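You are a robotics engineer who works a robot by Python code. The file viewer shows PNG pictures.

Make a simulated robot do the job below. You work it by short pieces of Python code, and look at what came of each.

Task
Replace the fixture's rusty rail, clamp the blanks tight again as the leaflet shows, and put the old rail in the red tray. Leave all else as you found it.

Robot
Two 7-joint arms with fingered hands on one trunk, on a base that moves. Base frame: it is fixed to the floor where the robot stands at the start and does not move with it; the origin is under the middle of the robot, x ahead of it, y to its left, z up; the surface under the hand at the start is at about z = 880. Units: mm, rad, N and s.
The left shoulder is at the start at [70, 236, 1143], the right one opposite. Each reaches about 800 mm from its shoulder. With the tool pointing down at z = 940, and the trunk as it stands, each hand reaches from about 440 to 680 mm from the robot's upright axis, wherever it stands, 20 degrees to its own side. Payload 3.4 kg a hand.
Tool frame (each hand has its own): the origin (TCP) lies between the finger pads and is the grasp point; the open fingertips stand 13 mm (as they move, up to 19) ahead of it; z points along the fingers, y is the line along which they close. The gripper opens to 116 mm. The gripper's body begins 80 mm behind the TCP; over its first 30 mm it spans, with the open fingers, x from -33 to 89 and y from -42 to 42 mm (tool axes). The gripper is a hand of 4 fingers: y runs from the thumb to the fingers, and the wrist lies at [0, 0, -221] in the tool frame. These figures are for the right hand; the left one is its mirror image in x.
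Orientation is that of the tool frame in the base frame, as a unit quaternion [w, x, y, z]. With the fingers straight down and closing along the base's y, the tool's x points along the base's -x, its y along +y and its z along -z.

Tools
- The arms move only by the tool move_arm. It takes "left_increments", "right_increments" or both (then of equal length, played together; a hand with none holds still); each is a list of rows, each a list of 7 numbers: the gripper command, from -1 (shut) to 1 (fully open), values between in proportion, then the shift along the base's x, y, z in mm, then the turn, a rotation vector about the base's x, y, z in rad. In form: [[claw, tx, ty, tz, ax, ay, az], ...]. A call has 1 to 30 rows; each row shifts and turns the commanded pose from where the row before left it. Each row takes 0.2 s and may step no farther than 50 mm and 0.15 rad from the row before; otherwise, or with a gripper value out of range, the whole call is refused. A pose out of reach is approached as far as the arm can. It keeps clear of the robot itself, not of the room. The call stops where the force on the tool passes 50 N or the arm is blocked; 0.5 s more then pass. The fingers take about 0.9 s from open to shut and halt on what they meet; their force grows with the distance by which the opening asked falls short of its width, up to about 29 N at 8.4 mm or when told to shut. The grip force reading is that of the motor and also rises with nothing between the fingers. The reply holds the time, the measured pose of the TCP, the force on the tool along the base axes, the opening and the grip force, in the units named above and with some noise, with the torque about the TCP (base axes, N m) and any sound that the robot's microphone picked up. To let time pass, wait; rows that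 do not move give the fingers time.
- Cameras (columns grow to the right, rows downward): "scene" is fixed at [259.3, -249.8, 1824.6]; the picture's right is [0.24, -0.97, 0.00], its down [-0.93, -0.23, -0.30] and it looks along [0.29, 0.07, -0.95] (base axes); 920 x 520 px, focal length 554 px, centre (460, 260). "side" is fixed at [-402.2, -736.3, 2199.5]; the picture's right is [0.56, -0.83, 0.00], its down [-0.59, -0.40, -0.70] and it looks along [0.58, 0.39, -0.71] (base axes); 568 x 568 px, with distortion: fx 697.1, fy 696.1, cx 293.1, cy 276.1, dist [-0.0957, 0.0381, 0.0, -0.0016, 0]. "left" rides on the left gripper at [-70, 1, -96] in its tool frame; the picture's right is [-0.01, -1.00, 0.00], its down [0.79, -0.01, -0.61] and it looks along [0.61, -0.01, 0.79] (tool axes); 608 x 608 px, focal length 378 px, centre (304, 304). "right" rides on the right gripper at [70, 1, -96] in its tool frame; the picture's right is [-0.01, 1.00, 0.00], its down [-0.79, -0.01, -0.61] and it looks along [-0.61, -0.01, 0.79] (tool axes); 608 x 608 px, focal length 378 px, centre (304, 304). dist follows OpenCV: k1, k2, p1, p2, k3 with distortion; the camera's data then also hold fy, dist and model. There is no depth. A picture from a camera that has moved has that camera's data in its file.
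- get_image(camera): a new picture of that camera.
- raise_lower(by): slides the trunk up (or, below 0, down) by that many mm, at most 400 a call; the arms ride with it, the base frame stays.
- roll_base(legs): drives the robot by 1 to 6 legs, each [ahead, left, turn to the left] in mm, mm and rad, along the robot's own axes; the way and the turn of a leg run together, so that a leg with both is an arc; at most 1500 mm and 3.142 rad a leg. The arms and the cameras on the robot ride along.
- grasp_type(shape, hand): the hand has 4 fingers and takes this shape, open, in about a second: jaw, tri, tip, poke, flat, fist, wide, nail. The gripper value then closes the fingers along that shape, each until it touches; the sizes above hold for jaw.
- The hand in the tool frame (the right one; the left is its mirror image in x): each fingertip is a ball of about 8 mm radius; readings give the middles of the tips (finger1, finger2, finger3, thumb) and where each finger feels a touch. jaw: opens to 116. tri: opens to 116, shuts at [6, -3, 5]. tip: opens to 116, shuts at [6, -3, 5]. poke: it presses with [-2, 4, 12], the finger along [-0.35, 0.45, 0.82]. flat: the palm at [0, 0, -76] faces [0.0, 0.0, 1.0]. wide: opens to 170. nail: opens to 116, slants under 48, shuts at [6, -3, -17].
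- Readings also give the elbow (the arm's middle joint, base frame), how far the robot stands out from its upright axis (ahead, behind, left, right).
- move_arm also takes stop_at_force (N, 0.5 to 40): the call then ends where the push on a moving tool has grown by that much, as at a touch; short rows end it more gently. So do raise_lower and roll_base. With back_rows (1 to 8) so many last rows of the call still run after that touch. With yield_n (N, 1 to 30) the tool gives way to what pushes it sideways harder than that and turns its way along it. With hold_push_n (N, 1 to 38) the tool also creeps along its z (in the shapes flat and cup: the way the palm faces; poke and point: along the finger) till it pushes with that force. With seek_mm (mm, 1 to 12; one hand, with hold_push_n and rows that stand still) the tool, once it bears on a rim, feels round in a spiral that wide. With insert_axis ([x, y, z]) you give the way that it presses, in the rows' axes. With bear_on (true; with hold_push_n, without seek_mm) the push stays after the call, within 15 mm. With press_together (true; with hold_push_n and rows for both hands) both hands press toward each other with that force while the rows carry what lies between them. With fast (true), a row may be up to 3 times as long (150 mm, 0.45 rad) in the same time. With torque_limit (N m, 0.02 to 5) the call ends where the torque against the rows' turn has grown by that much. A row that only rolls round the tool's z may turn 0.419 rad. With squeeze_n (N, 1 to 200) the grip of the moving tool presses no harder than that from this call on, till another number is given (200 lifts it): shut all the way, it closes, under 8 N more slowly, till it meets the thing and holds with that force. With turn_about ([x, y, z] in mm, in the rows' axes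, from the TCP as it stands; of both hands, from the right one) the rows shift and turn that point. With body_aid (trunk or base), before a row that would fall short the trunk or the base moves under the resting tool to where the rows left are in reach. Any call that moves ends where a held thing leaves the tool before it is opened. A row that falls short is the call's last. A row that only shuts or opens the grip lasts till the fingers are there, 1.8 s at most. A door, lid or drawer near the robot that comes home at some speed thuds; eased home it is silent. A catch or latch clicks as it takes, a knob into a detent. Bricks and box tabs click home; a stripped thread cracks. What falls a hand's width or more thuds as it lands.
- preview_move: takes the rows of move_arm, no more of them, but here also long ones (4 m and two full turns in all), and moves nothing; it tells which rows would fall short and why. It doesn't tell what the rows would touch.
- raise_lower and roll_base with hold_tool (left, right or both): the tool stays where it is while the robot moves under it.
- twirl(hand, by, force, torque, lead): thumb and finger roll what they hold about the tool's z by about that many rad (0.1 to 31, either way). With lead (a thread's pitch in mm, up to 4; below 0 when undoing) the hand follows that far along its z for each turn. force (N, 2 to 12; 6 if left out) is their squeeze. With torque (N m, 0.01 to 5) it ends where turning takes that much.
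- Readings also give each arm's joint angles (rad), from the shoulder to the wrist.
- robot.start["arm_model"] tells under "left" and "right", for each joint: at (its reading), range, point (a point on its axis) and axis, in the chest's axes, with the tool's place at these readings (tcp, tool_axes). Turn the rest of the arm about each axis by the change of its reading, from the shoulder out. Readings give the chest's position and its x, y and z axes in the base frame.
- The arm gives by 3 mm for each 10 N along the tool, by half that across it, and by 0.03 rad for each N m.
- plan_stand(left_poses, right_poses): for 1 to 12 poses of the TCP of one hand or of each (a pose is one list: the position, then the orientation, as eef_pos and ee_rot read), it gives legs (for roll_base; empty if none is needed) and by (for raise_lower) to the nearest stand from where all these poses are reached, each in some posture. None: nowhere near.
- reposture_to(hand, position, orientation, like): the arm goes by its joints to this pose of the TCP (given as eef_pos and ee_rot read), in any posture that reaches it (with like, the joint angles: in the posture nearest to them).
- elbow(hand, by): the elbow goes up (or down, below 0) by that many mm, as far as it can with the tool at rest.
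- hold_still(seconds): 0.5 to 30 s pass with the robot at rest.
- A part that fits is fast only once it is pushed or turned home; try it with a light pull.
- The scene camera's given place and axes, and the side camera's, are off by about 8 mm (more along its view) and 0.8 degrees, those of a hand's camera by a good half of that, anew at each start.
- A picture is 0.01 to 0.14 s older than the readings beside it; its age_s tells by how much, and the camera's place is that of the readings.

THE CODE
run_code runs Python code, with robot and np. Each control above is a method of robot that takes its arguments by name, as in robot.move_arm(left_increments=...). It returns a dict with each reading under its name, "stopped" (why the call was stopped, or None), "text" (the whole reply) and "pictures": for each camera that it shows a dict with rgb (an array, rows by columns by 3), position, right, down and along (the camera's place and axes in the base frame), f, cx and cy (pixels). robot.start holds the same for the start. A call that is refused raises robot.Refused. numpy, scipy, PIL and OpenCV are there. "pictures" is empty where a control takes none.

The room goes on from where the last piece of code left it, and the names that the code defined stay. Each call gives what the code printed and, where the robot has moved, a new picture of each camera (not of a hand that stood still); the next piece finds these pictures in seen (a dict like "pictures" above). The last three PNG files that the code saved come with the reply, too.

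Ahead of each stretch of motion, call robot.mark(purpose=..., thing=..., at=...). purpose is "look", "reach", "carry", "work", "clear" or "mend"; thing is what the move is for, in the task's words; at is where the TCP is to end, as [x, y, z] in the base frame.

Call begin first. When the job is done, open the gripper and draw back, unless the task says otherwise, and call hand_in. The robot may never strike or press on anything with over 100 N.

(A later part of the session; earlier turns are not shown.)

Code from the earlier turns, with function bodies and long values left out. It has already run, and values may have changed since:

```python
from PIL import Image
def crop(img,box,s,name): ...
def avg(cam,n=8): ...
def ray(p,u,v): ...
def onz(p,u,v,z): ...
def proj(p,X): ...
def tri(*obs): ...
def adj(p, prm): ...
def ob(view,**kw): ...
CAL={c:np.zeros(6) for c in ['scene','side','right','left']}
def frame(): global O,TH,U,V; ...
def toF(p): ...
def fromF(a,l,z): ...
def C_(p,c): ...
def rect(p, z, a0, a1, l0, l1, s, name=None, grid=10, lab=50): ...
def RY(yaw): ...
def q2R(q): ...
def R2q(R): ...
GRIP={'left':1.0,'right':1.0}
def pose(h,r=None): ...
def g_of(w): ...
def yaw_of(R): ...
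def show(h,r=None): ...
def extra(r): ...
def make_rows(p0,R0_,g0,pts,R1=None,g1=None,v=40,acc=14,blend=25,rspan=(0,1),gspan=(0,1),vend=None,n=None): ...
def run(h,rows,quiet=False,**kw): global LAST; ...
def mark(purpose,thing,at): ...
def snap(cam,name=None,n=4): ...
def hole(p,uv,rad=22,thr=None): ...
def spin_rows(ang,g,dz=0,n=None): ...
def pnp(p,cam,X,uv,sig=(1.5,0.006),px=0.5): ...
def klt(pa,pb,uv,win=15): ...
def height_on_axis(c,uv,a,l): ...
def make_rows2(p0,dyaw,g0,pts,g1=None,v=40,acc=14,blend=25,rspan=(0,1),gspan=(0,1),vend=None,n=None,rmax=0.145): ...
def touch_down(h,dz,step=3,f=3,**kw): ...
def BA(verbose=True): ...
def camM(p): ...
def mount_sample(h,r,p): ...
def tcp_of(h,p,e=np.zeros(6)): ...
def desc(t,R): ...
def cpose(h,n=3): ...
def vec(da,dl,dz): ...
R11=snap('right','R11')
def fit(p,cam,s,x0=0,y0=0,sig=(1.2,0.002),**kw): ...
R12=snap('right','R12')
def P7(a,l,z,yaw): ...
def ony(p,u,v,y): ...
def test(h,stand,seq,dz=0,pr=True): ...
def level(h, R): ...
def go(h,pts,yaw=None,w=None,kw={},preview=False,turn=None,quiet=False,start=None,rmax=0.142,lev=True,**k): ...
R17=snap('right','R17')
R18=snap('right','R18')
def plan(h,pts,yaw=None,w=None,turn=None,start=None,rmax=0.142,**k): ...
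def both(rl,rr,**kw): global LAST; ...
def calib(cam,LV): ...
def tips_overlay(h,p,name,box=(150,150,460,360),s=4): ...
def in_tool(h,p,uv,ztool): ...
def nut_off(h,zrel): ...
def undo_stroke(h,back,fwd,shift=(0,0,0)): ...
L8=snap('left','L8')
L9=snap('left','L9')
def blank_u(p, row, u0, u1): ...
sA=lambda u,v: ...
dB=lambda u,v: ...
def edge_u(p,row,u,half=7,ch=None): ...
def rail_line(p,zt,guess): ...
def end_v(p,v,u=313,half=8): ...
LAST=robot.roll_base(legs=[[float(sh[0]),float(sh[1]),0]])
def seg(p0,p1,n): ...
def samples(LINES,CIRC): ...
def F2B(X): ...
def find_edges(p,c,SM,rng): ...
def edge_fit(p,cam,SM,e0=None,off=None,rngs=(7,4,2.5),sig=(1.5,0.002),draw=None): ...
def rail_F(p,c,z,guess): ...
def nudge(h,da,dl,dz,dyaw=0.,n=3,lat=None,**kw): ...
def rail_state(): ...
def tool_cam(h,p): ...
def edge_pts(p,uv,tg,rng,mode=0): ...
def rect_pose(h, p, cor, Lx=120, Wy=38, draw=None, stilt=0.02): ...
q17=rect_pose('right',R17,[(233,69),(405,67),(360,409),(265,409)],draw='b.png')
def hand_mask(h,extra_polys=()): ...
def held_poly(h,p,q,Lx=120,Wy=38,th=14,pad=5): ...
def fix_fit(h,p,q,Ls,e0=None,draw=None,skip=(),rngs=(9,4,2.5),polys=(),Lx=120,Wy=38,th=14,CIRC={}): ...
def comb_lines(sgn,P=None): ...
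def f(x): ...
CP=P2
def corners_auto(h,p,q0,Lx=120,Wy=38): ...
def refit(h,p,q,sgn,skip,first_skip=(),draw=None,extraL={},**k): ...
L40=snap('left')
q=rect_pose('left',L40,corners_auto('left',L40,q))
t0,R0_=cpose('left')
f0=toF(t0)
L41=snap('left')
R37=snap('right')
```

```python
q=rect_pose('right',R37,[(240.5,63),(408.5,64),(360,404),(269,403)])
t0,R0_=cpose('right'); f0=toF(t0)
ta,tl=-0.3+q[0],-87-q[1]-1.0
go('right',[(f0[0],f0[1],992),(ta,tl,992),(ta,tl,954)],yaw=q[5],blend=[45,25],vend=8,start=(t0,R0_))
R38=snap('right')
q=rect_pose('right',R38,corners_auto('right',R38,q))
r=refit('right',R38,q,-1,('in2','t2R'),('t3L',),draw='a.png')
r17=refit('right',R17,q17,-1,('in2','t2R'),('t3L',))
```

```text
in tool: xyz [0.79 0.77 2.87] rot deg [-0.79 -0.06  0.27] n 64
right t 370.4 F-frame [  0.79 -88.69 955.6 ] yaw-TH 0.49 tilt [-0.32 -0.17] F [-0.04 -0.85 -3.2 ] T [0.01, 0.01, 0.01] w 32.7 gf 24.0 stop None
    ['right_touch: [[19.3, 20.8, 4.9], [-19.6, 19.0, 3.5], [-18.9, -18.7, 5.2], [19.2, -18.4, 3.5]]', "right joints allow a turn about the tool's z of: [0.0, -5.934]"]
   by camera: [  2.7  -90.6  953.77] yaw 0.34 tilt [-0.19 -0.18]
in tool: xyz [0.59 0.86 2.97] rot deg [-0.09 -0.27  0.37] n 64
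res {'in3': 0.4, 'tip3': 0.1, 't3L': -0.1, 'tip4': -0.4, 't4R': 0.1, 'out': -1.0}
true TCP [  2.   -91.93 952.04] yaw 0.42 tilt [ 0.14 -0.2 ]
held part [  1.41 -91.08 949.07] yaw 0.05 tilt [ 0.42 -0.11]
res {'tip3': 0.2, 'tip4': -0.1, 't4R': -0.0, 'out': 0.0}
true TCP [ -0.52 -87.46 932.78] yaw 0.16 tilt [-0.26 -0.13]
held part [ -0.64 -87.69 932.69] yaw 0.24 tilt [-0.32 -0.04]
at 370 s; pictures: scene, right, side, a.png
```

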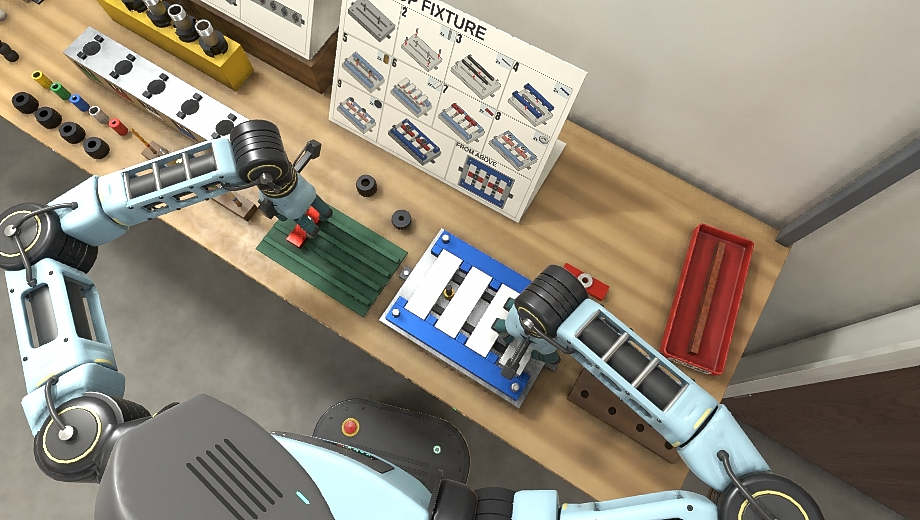

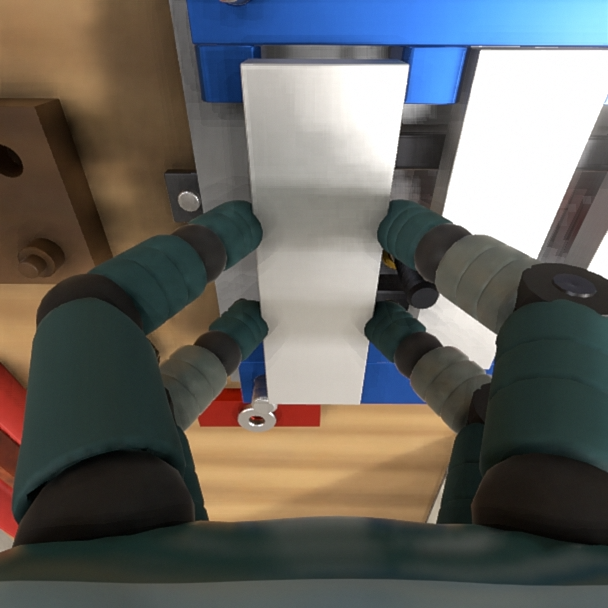

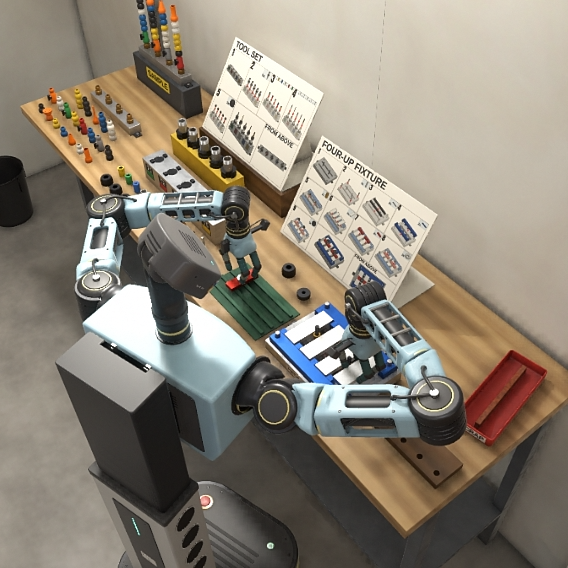

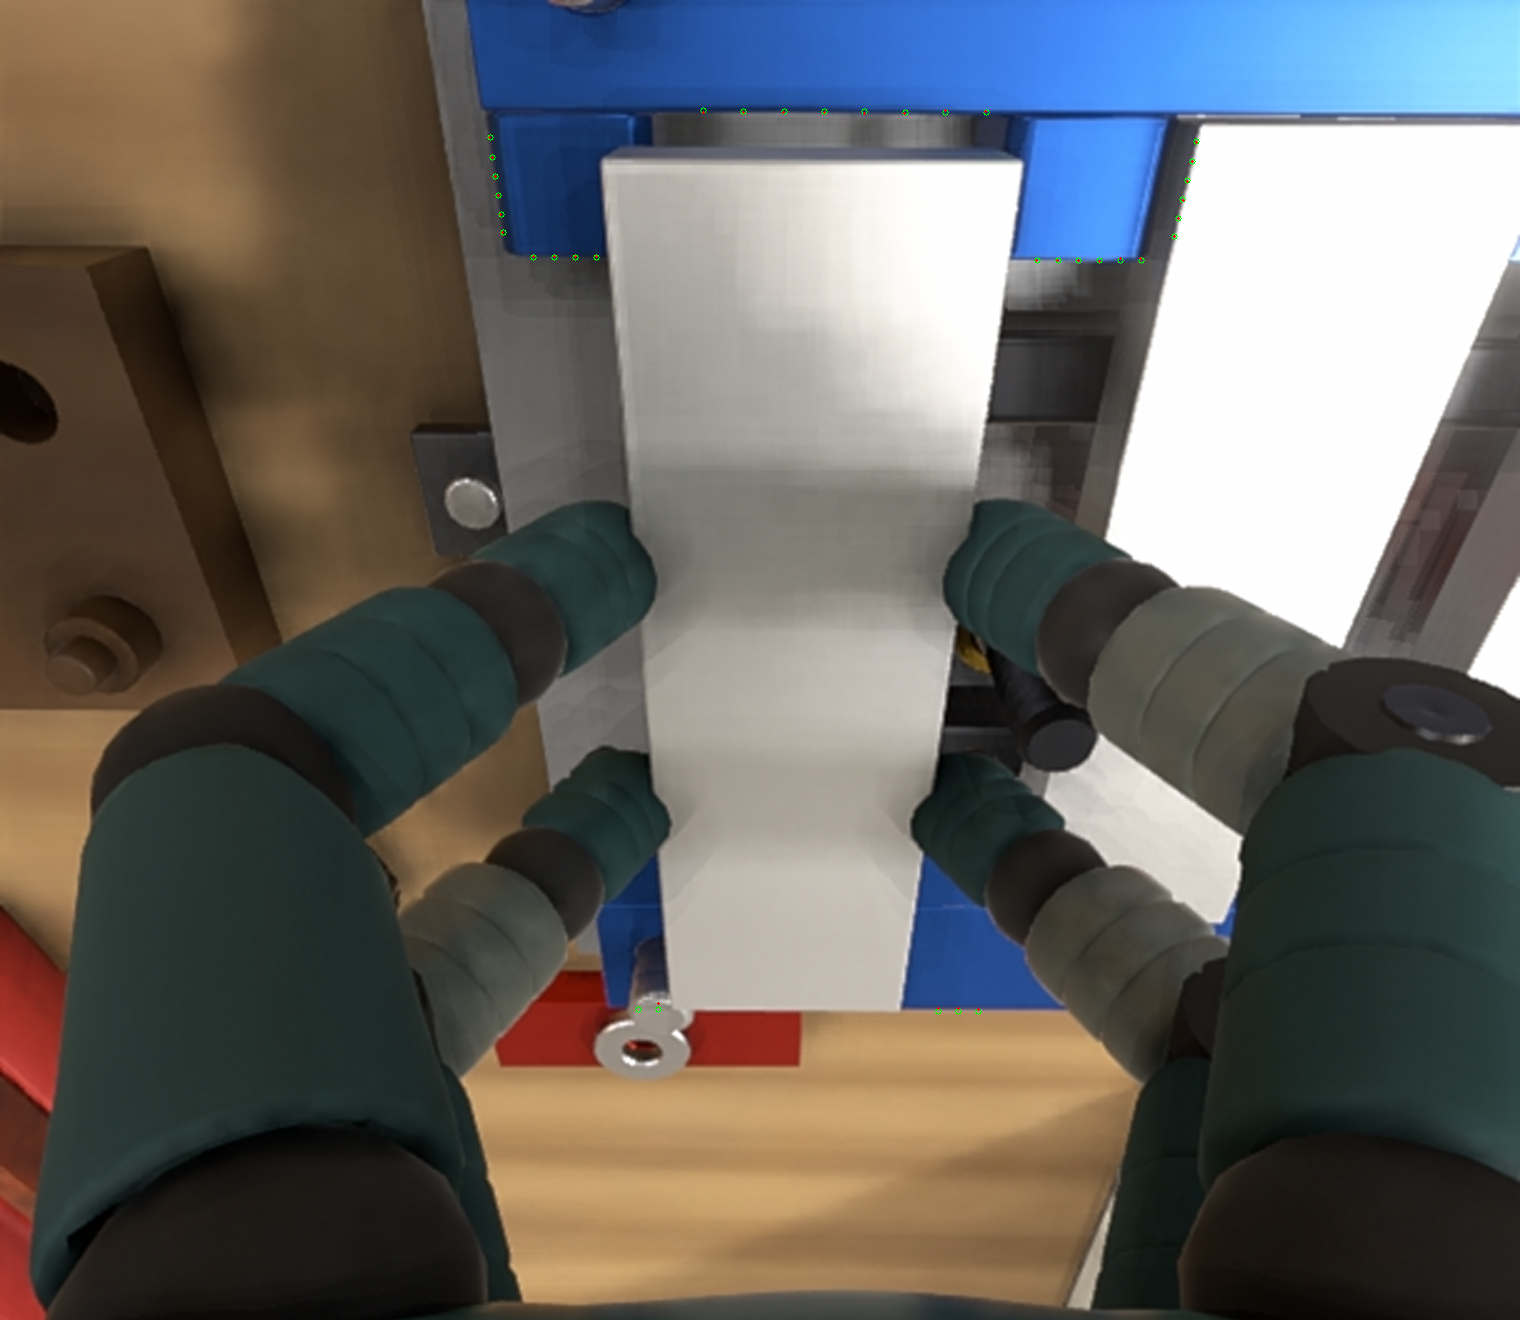

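```python
def refitR(p,q,draw=None):
    Ls=comb_lines(-1)
    import io,contextlib
    with contextlib.redirect_stdout(io.StringIO()):
        r=fix_fit('right',p,q,Ls,rngs=(16,5,3),skip=('in2','t2R','t3L'))
    return fix_fit('right',p,q,Ls,e0=r[0],rngs=(3,3,2.5),skip=('in2','t2R'),draw=draw)
r=refitR(R38,q,'a.png'); r17=refitR(R17,q17,'b.png')
q18=rect_pose('right',R18,corners_auto('right',R18,q17)); r18=refitR(R18,q18)
```

```text
res {'in3': -0.2, 'tip3': 0.2, 't3L': 0.1, 'tip4': 0.0, 't4R': -0.9, 'out': 0.1}
true TCP [  1.95 -89.84 953.52] yaw 0.49 tilt [-0.26 -0.21]
held part [  1.35 -89.   950.56] yaw 0.12 tilt [ 0.02 -0.12]
res {'tip3': 0.2, 'tip4': -0.1, 't4R': -0.0, 'out': 0.0}
true TCP [ -0.52 -87.46 932.78] yaw 0.16 tilt [-0.26 -0.13]
held part [ -0.64 -87.69 932.69] yaw 0.24 tilt [-0.32 -0.04]
in tool: xyz [ 0.01 -0.19  0.34] rot deg [ 0.41  0.06 -0.06] n 64
res {'in3': -0.0, 'tip2': -0.9, 'tip3': 0.4, 't3R': -2.0, 'tip4': -0.0, 't4L': 0.5, 't4R': -0.0, 'out': 0.1}
true TCP [  2.52 -87.23 953.33] yaw 0.15 tilt [-0.11 -0.26]
held part [  2.51 -87.42 952.99] yaw 0.21 tilt [-0.16 -0.67]
at 370 s; pictures: a.png, b.png
```

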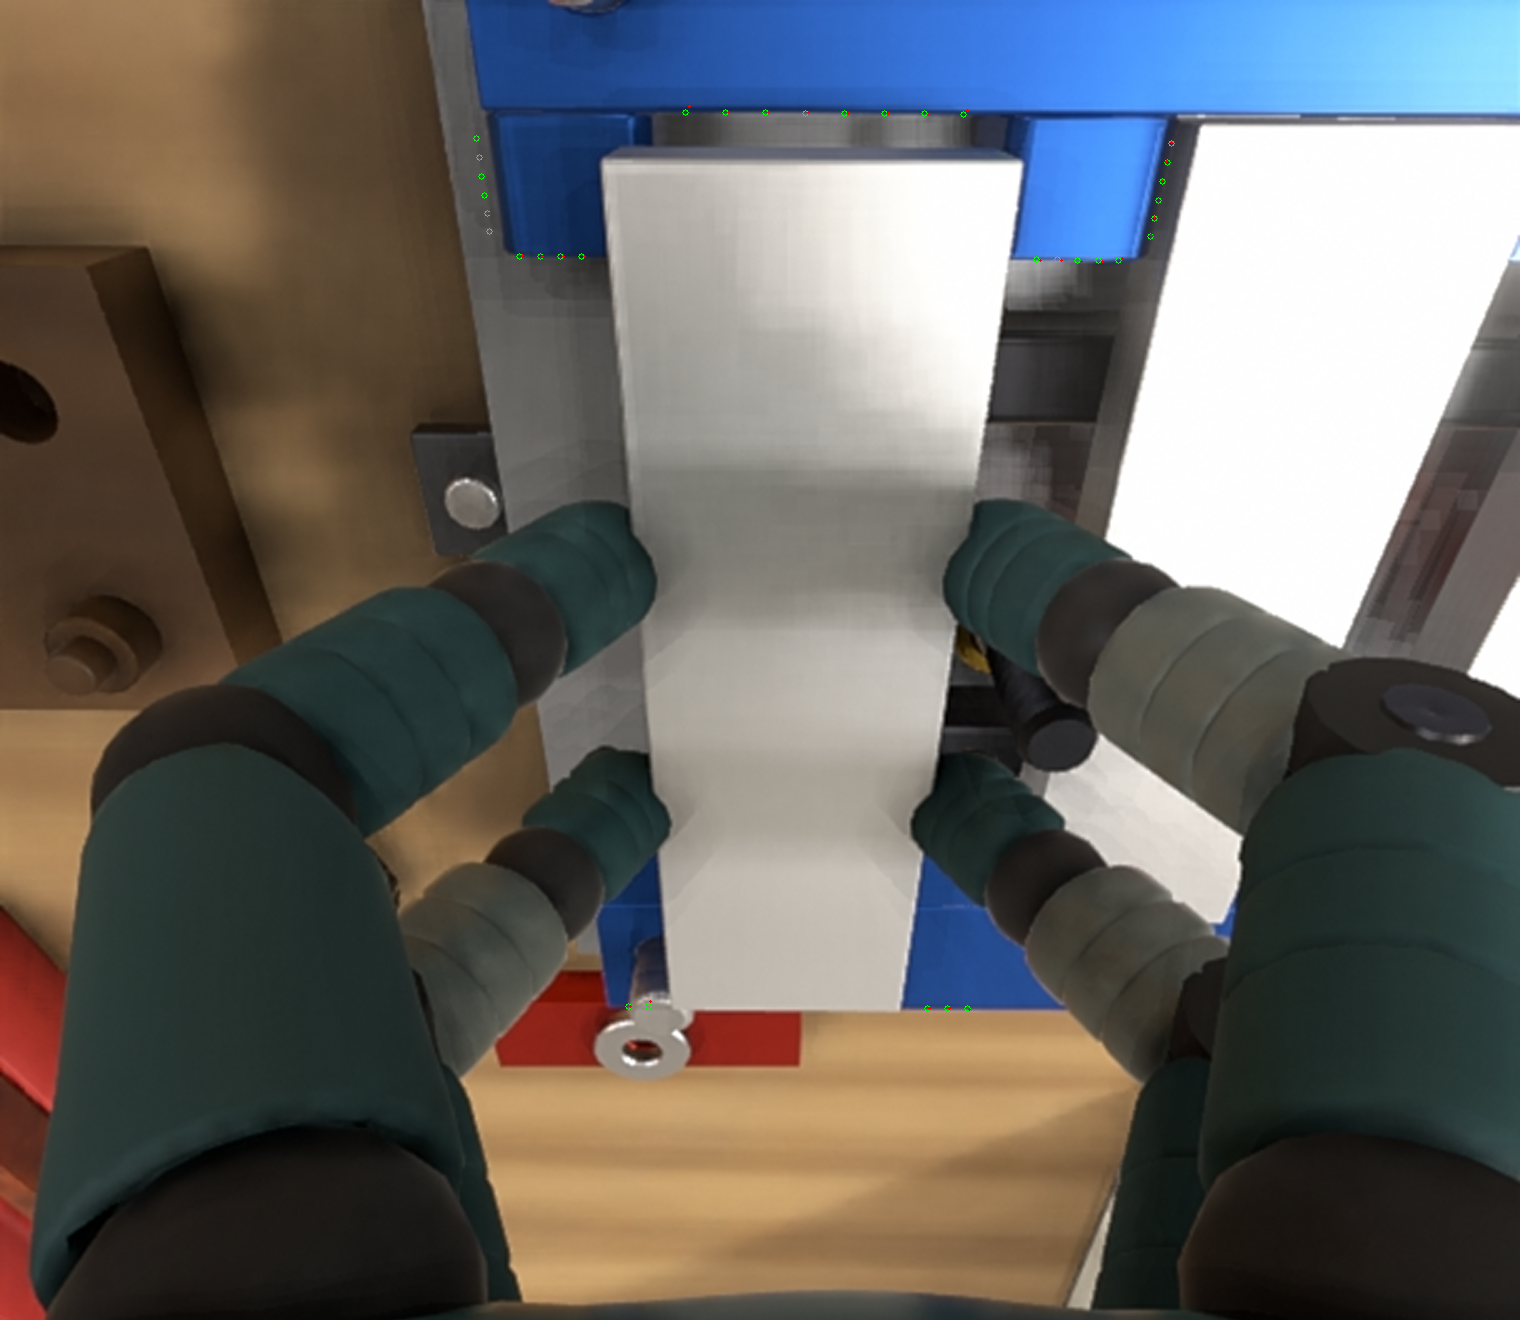

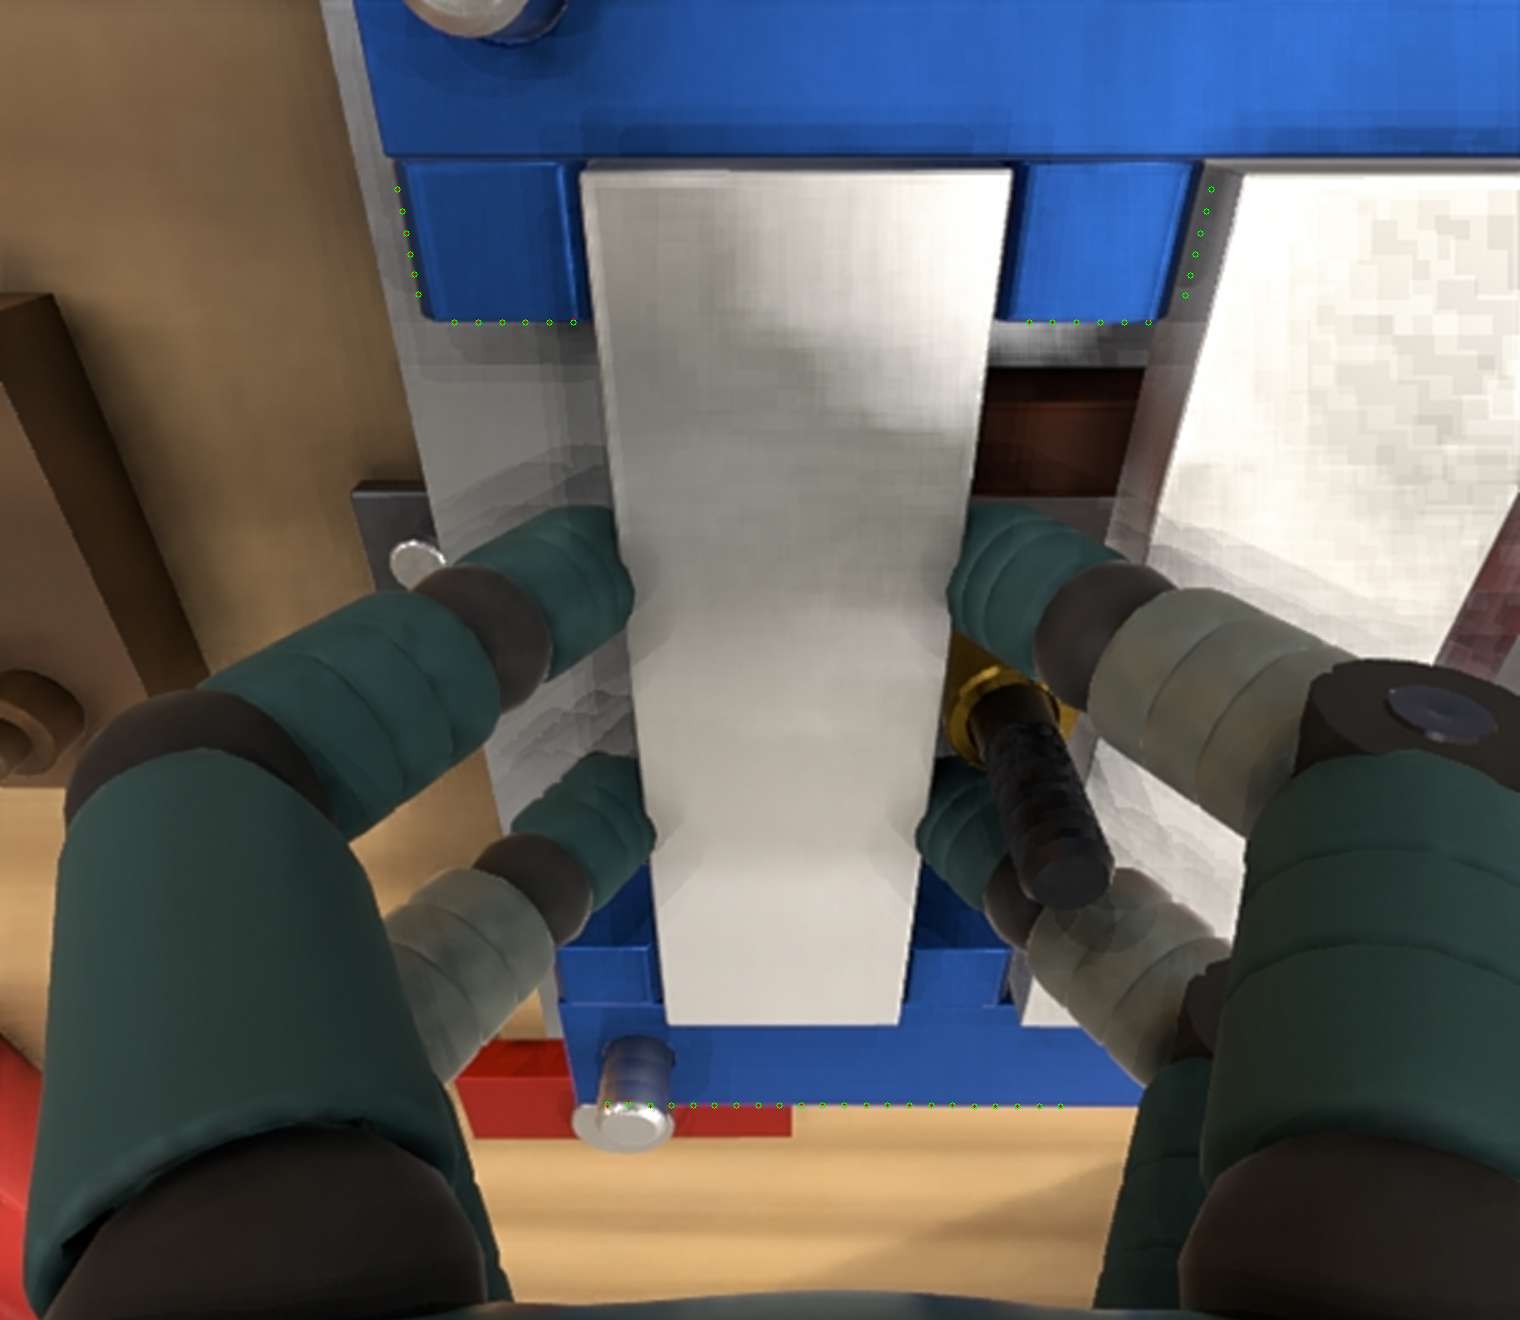

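```python
CP['aoF']=91.4; CP['atN']=-46.95
import io,contextlib
def blue_edges(p):
    x=p['rgb'].astype(float); b=np.clip((x[...,2]-x[...,0])/(x.sum(2)+30)*500,0,255)
    q_=dict(p); q_['rgb']=np.repeat(b[...,None],3,2)**2/255.; return q_
def refitR(p,q,draw=None,h='right',sgn=-1,skip=('in2','t2R','tip2')):
    Ls=comb_lines(sgn); pb=blue_edges(p); pb['rgb']=pb['rgb'].astype(np.uint8)
    with contextlib.redirect_stdout(io.StringIO()): r=fix_fit(h,pb,q,Ls,rngs=(16,10,5),skip=skip+('t3R','t4L'))
    return fix_fit(h,pb,q,Ls,e0=r[0],rngs=(4,3,2.5),skip=skip+('t3R','t4L'),draw=draw)
r=refitR(R38,q,'a.png'); r17=refitR(R17,q17); r18=refitR(R18,q18)
```

```text
res {'in3': -0.1, 'tip3': 0.3, 't3L': 0.0, 'tip4': 0.1, 'out': -0.0}
true TCP [  1.9  -89.73 954.98] yaw 0.53 tilt [-0.1 -0.2]
held part [  1.3  -88.88 952.01] yaw 0.16 tilt [ 0.17 -0.11]
res {'tip3': 0.0, 't3L': 0.2, 'tip4': -0.1, 't4R': -0.1, 'out': 0.0}
true TCP [ -0.86 -86.86 935.35] yaw 0.15 tilt [-0.66 -0.28]
held part [ -0.98 -87.1  935.25] yaw 0.23 tilt [-0.72 -0.19]
res {'in3': -0.3, 'tip3': 0.9, 't3L': 0.2, 'tip4': 0.2, 't4R': -0.1, 'out': 1.0}
true TCP [  2.5  -86.73 956.17] yaw 0.18 tilt [-0.42 -0.21]
held part [  2.49 -86.91 955.83] yaw 0.25 tilt [-0.47 -0.63]
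at 370 s; pictures: a.png
```

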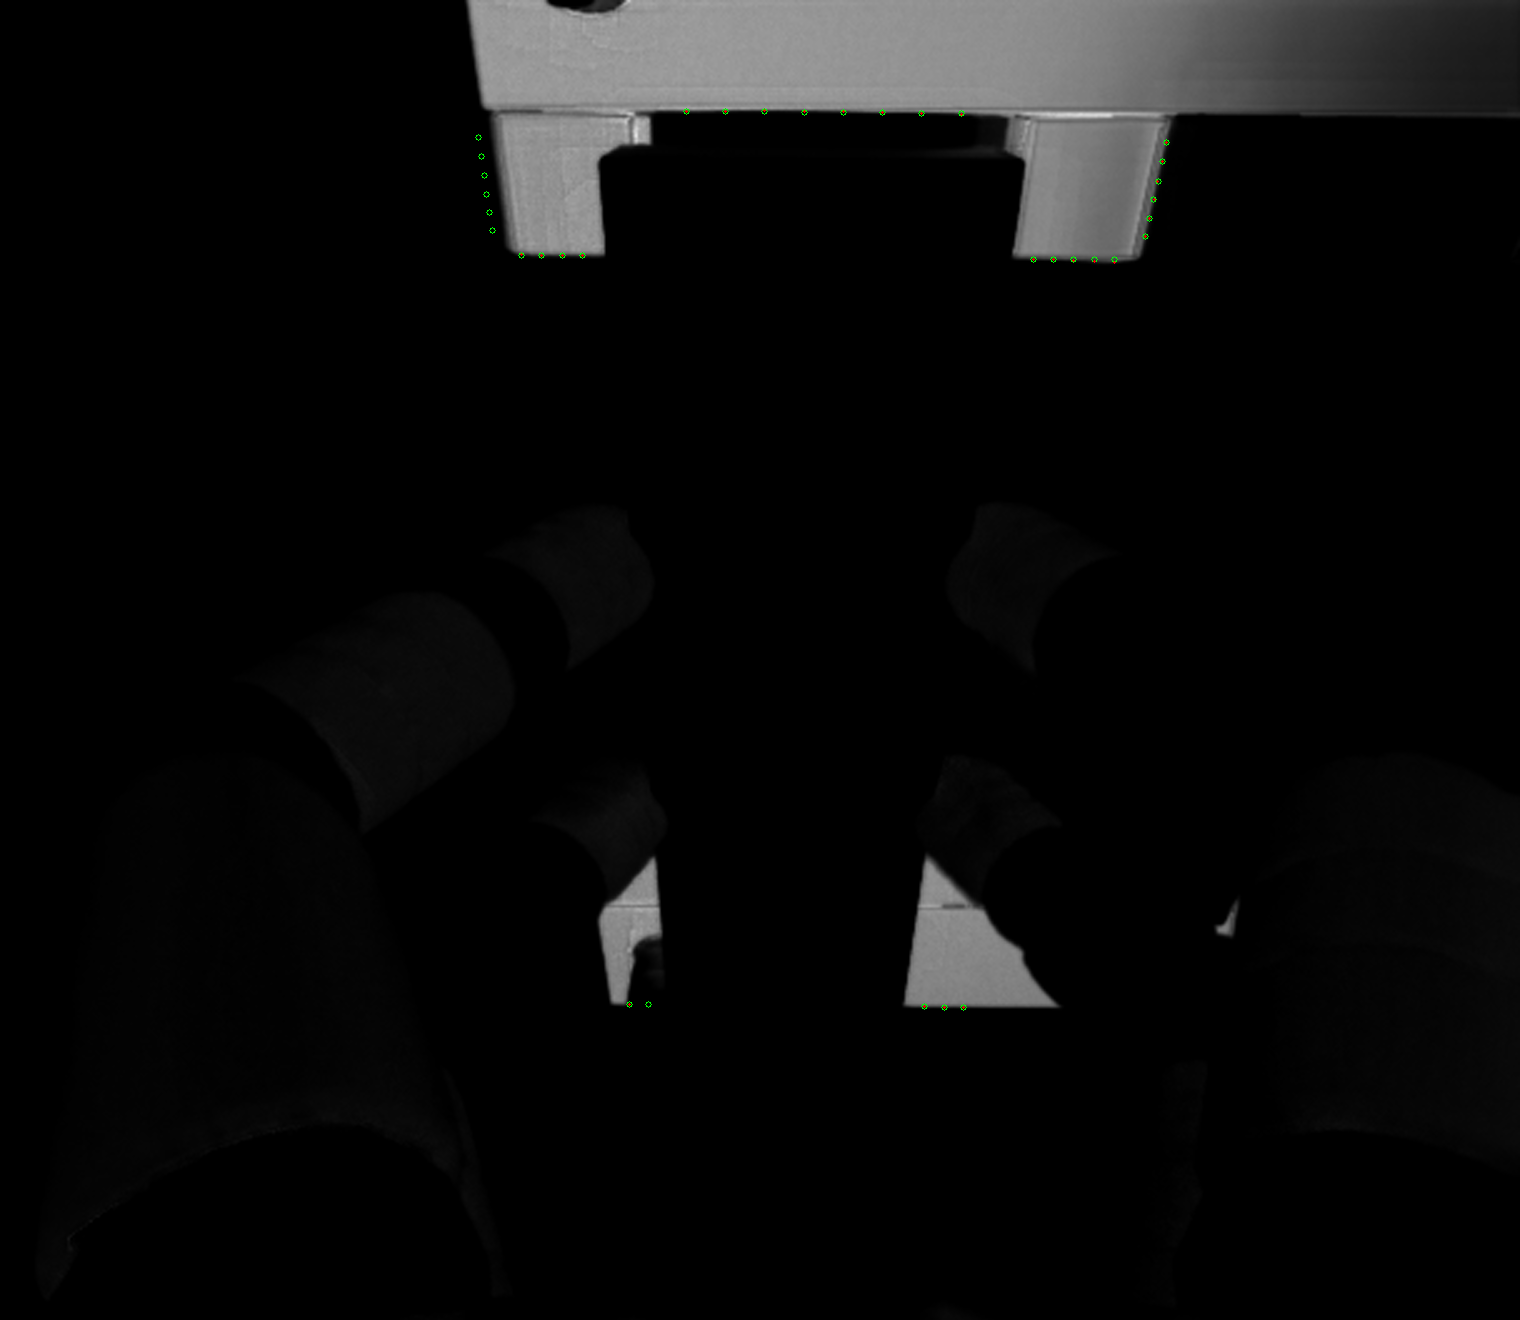

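```python
def refitR(p,q,draw=None,h='right',sgn=-1,skip=('in2','t2R','tip2','t3R','t4L'),need=('t3L','t4R')):
    Ls=comb_lines(sgn); pb=blue_edges(p); pb['rgb']=pb['rgb'].astype(np.uint8); best=None
    SM=[s for s in samples(Ls,{}) if s[0] in need]
    for dz in(0,2,4):
        for dl in(-2,0,2):
            with contextlib.redirect_stdout(io.StringIO()): r=fix_fit(h,pb,q,Ls,e0=np.r_[vec(0,dl,dz),0,0,0],rngs=(7,4,3),skip=skip)
            c=adj(p,CAL[h]+r[0]); E=find_edges(pb,c,SM,3); uv=proj(c,F2B(np.array([s[1] for s in SM])))
            sc=sum(abs((uv[i]-m)@n)<0.7 for i,m,n in E)-0.05*np.linalg.norm(r[0][:3])
            if best is None or sc>best[0]: best=(sc,r[0])
    print('score',round(best[0],1)); return fix_fit(h,pb,q,Ls,e0=best[1],rngs=(3,3,2.5),skip=skip,draw=draw)
r=refitR(R38,q); r17=refitR(R17,q17); r18=refitR(R18,q18)
```

```text
score 11.8
res {'in3': -0.7, 'tip3': 1.3, 't3L': 0.1, 'tip4': 0.3, 't4R': -0.2, 'out': 2.7}
true TCP [  1.71 -90.84 957.32] yaw 0.36 tilt [-0.26 -0.17]
held part [  1.1  -89.99 954.35] yaw -0.01 tilt [ 0.02 -0.08]
score 11.8
res {'tip3': -0.0, 't3L': 0.1, 'tip4': -0.1, 't4R': -0.1, 'out': 0.0}
true TCP [ -0.87 -86.86 935.36] yaw 0.15 tilt [-0.66 -0.28]
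held part [ -0.98 -87.09 935.26] yaw 0.23 tilt [-0.72 -0.19]
score 11.9
res {'in3': -0.3, 'tip3': 0.9, 't3L': 0.2, 'tip4': 0.2, 't4R': -0.2, 'out': 0.7}
true TCP [  2.52 -86.71 956.11] yaw 0.19 tilt [-0.45 -0.22]
held part [  2.51 -86.9  955.77] yaw 0.26 tilt [-0.51 -0.64]
at 370 s; pictures: none, as the robot has not moved
```

```python
nudge('right',-1.5,2.8,-7.3,dyaw=0.0,n=3,stop_at_force=4)
R39=snap('right')
q=rect_pose('right',R39,corners_auto('right',R39,q))
r=refitR(R39,q)
crop(R39['rgb'],(150,0,520,140),4,'a.png'); crop(R17['rgb'],(150,0,520,140),4,'b.png')
```

```text
right t 371.5 F-frame [  0.42 -85.34 946.5 ] yaw-TH 0.49 tilt [-0.32 -0.17] F [ 0.89  0.5  -1.9 ] T [0.0, 0.03, -0.01] w 32.7 gf 24.2 stop None
    ['right_touch: [[18.3, 20.3, 4.1], [-19.3, 18.8, 4.1], [-19.2, -19.3, 5.0], [19.4, -18.1, 4.7]]', "right joints allow a turn about the tool's z of: [0.0, -5.934]"]
in tool: xyz [0.64 0.83 2.82] rot deg [-0.47 -0.22  0.35] n 67
score 11.8
res {'tip3': 0.1, 't3L': 0.1, 'tip4': -0.0, 't4R': -0.2, 'out': 0.1}
true TCP [  0.29 -87.24 949.69] yaw 0.58 tilt [-0.89 -0.32]
held part [ -0.4  -86.44 946.87] yaw 0.21 tilt [-0.68  0.16]
at 371 s; pictures: scene, right, side, a.png, b.png
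```

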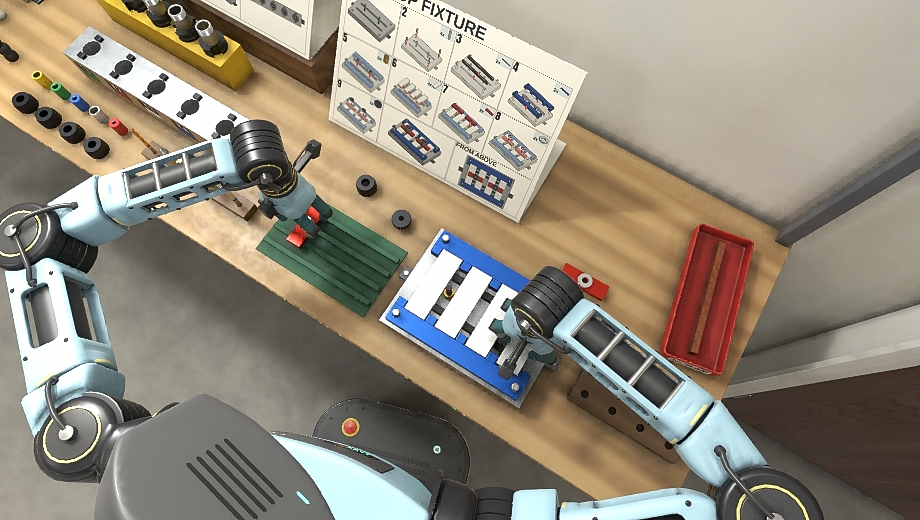

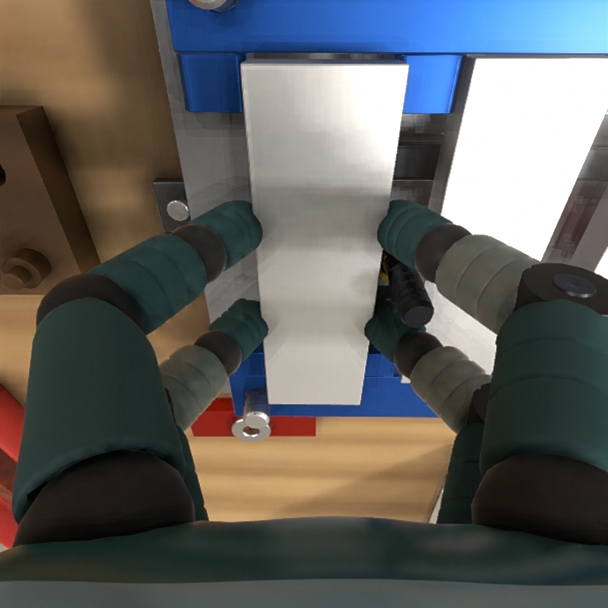

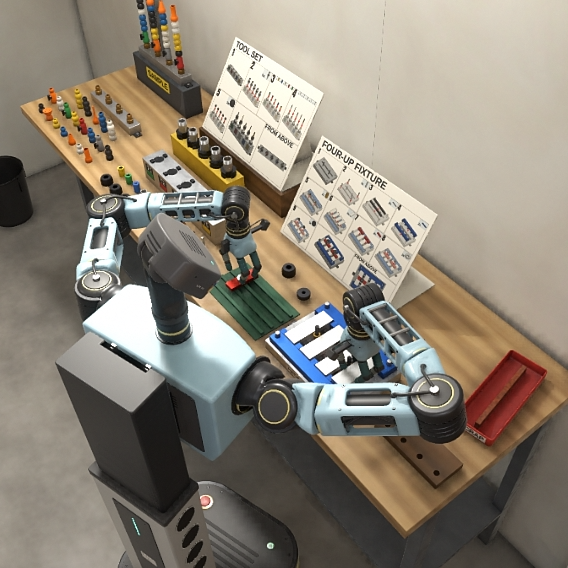

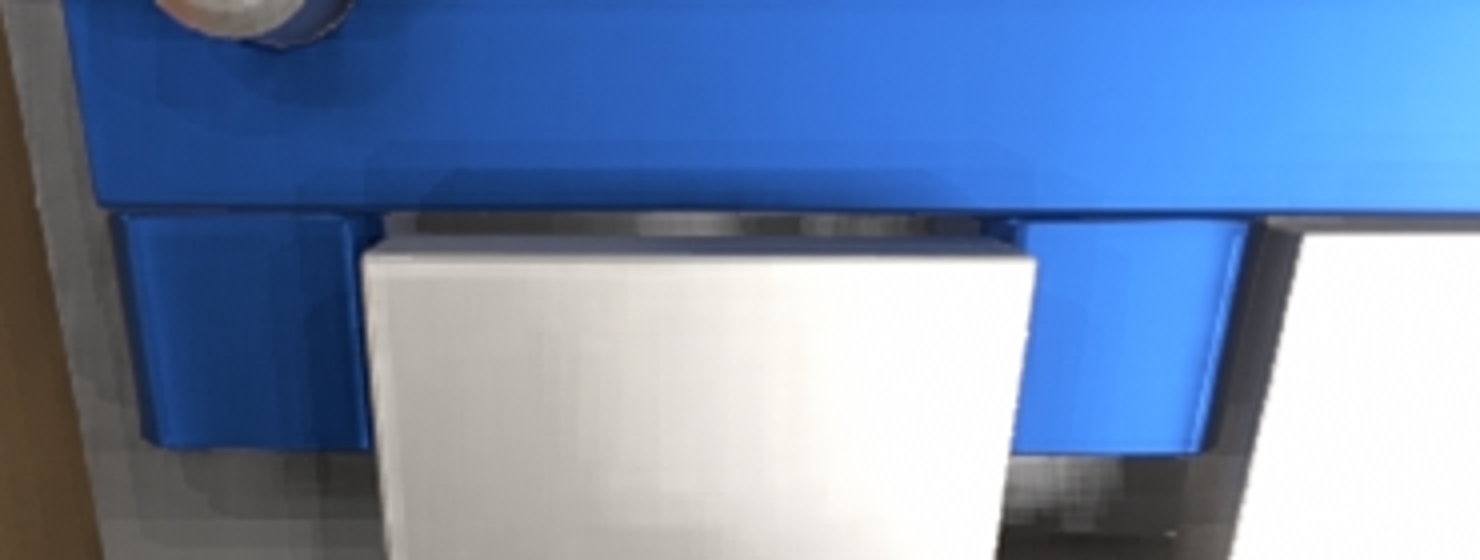

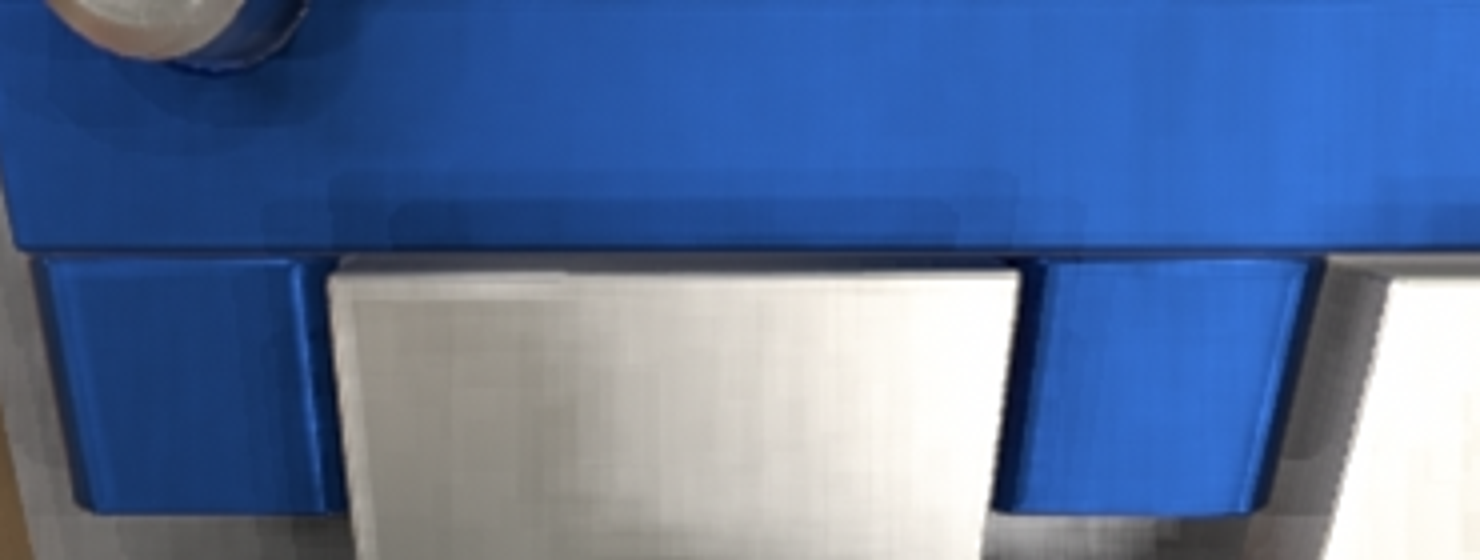

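```python
g=GRIP['right']
rows=[[g]+vec(-0.25,-0.55,-0.8)+[0,0,0]]+[[g,0,0,-1.8,0,0,0]]+[[g,0,0,-2.65,0,0,0]]*4
run('right',rows,stop_at_force=5)
R40=snap('right')
q=rect_pose('right',R40,corners_auto('right',R40,q))
r=refitR(R40,q)
```

```text
right t 373.2 F-frame [  0.73 -85.66 934.4 ] yaw-TH 0.49 tilt [-0.3  -0.28] F [ 0.06 -0.51  1.2 ] T [-0.05, 0.0, 0.05] w 32.8 gf 24.1 stop None
    ['right_touch: [[19.1, 19.8, 3.9], [-18.8, 18.8, 3.8], [-19.1, -19.3, 5.0], [18.1, -19.0, 3.6]]', "right joints allow a turn about the tool's z of: [0.0, -5.934]"]
in tool: xyz [0.6  0.69 2.66] rot deg [-0.6  -0.17  0.36] n 66
score 5.9
res {'t3L': 0.1, 'tip4': 0.0, 'out': -0.0}
true TCP [  1.89 -86.45 935.47] yaw 0.31 tilt [-0.2  -0.29]
held part [  1.28 -85.78 932.82] yaw -0.05 tilt [-0.03  0.31]
at 373 s; pictures: scene, right, side
```

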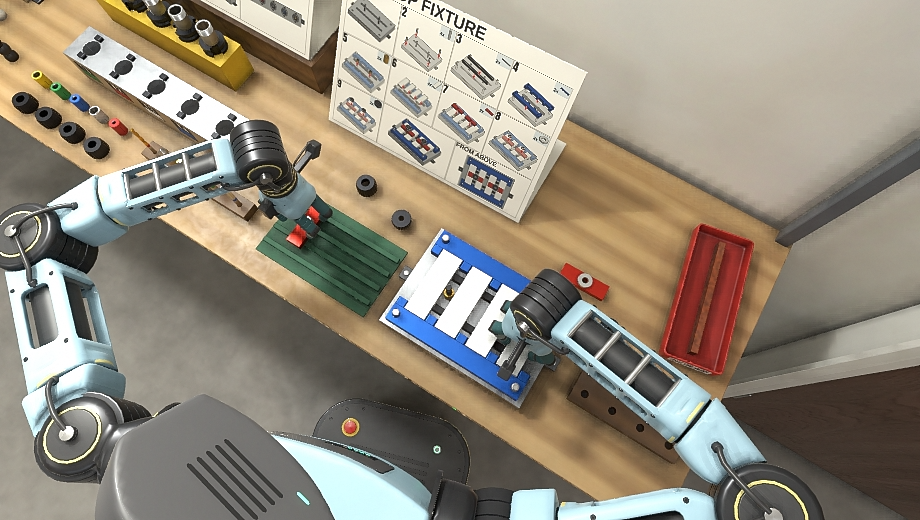

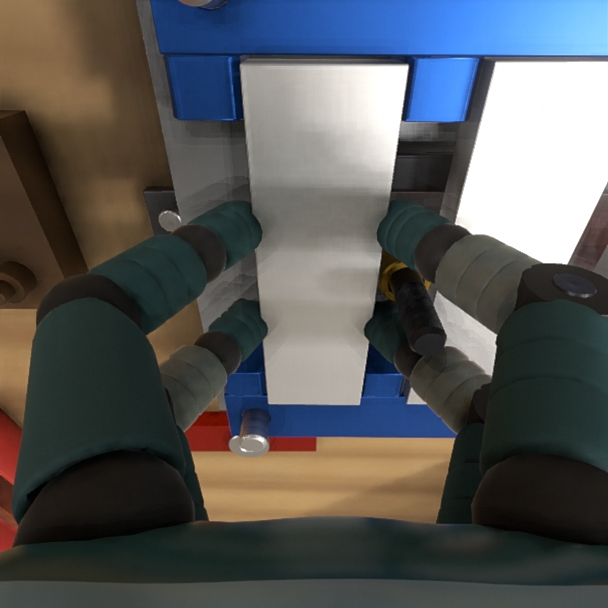

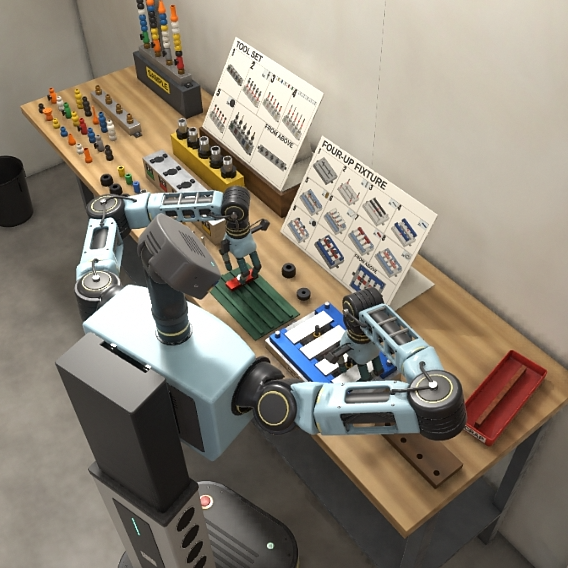

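```python
mark('clear','blank',(0,-87,985))
run('right',[[g_of(43)]+vec(0,-0.3,0.3)+[0,0,0]],quiet=True); print(LAST.get('right_touch'))
mark('reach','strap',(151.1,-125.6,893.3))
t0,R0_=cpose('right'); f0=toF(t0)
go('right',[(f0[0],f0[1],992),(151,-125.6,992),(151,-125.6,920)],yaw=np.pi/2,w=43,blend=[18,35],rspan=(0.2,0.85),vend=9,start=(t0,R0_))
R41=snap('right'); crop(R41['rgb'],(150,60,470,420),3,'a.png')
```

```text
[[19.3, 39.4, 0.5], [-18.9, 39.3, -0.3], None, None]
right t 379.4 F-frame [ 149.05 -124.99  921.3 ] yaw-TH 90.13 tilt [-0.32 -0.05] F [-0.15  0.79  1.  ] T [-0.02, -0.01, -0.02] w 42.6 gf 0.1 stop None
    ["right joints allow a turn about the tool's z of: [2.269, -3.84]"]
   by camera: [ 150.35 -125.08  919.54] yaw 90.03 tilt [-0.35 -0.04]
at 379 s; pictures: scene, right, side, a.png
```

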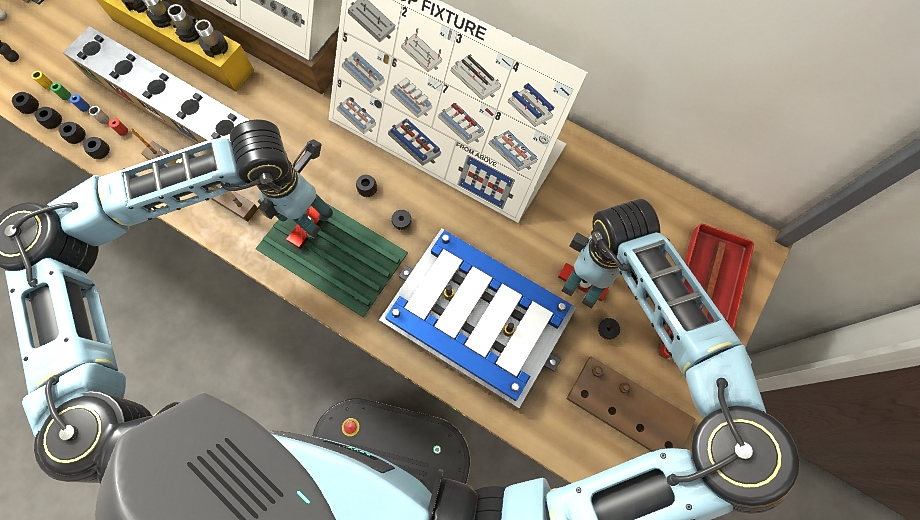

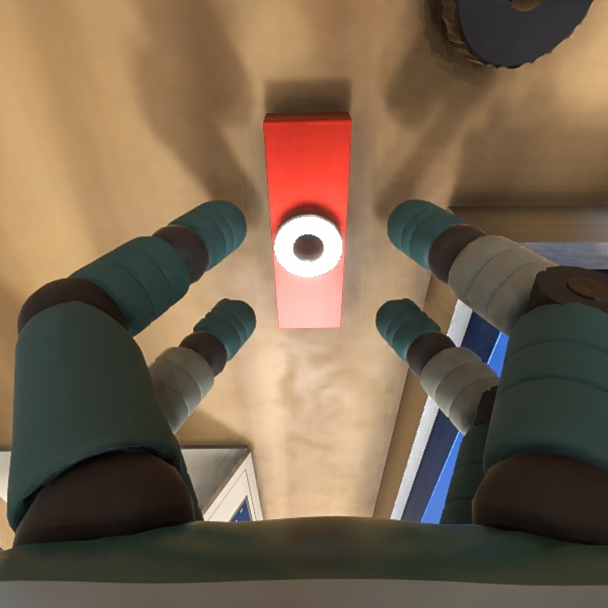

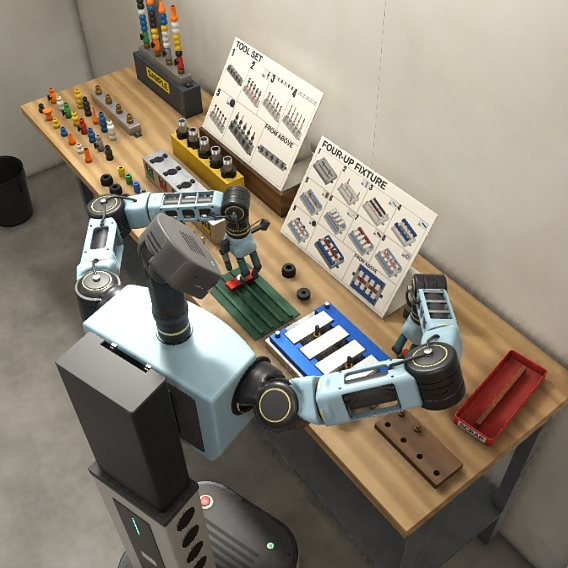

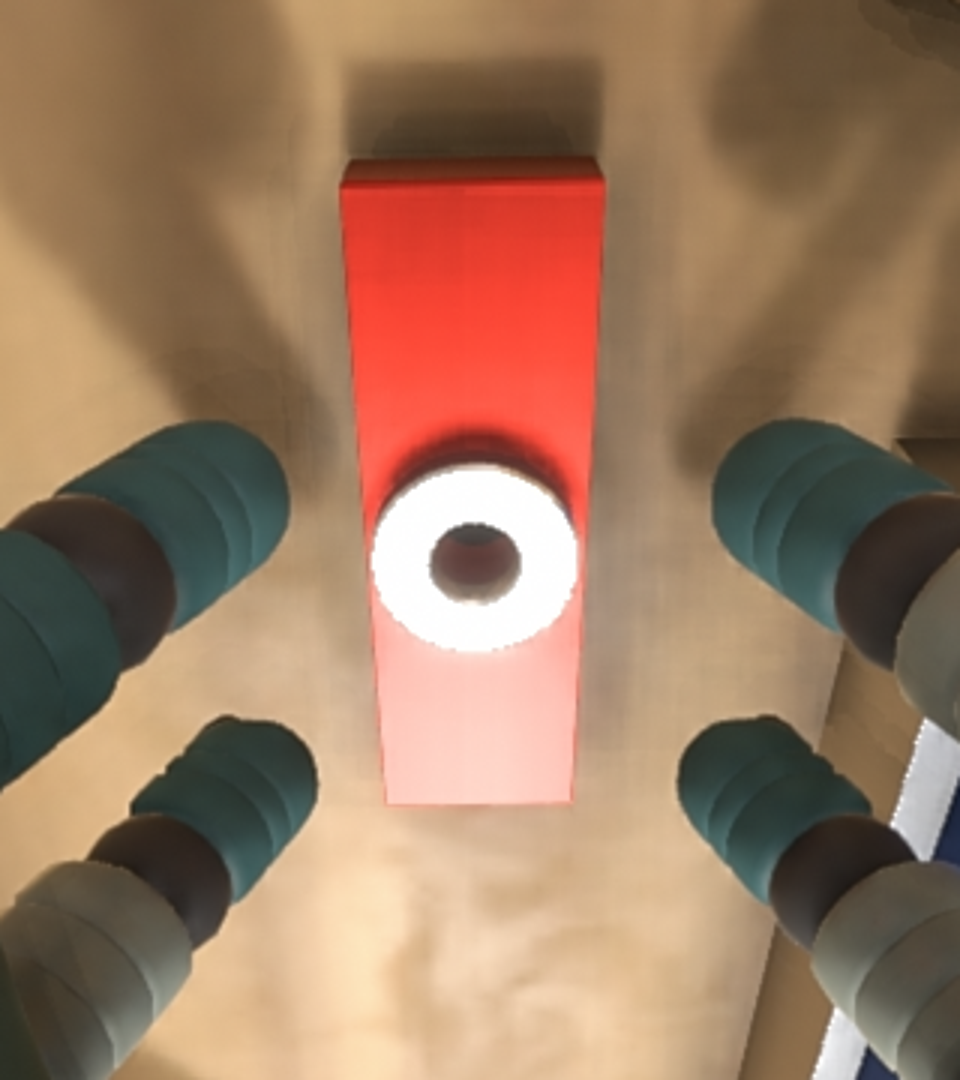

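```python
qsR=rect_pose('right',R41,[(263.5,121),(351.5,119.5),(341,327.5),(278.5,328)],Lx=86,Wy=28)
qsL=rect_pose('left',L41,[(266,135),(354,135.5),(339,336),(277.5,335.5)],Lx=86,Wy=28)
Image.fromarray(np.hstack([R11['rgb'],R12['rgb']])).resize((1824,912),Image.BICUBIC).save('a.png')
Image.fromarray(np.hstack([L8['rgb'],L9['rgb']])).resize((1824,912),Image.BICUBIC).save('b.png')
```

```text
in tool: xyz [-0.08 -1.88 32.2 ] rot deg [ 0.02  0.41 -0.9 ] n 69
in tool: xyz [ 1.55 -1.73 30.36] rot deg [ 0.17 -0.6  -0.92] n 69
at 379 s; pictures: a.png, b.png
```

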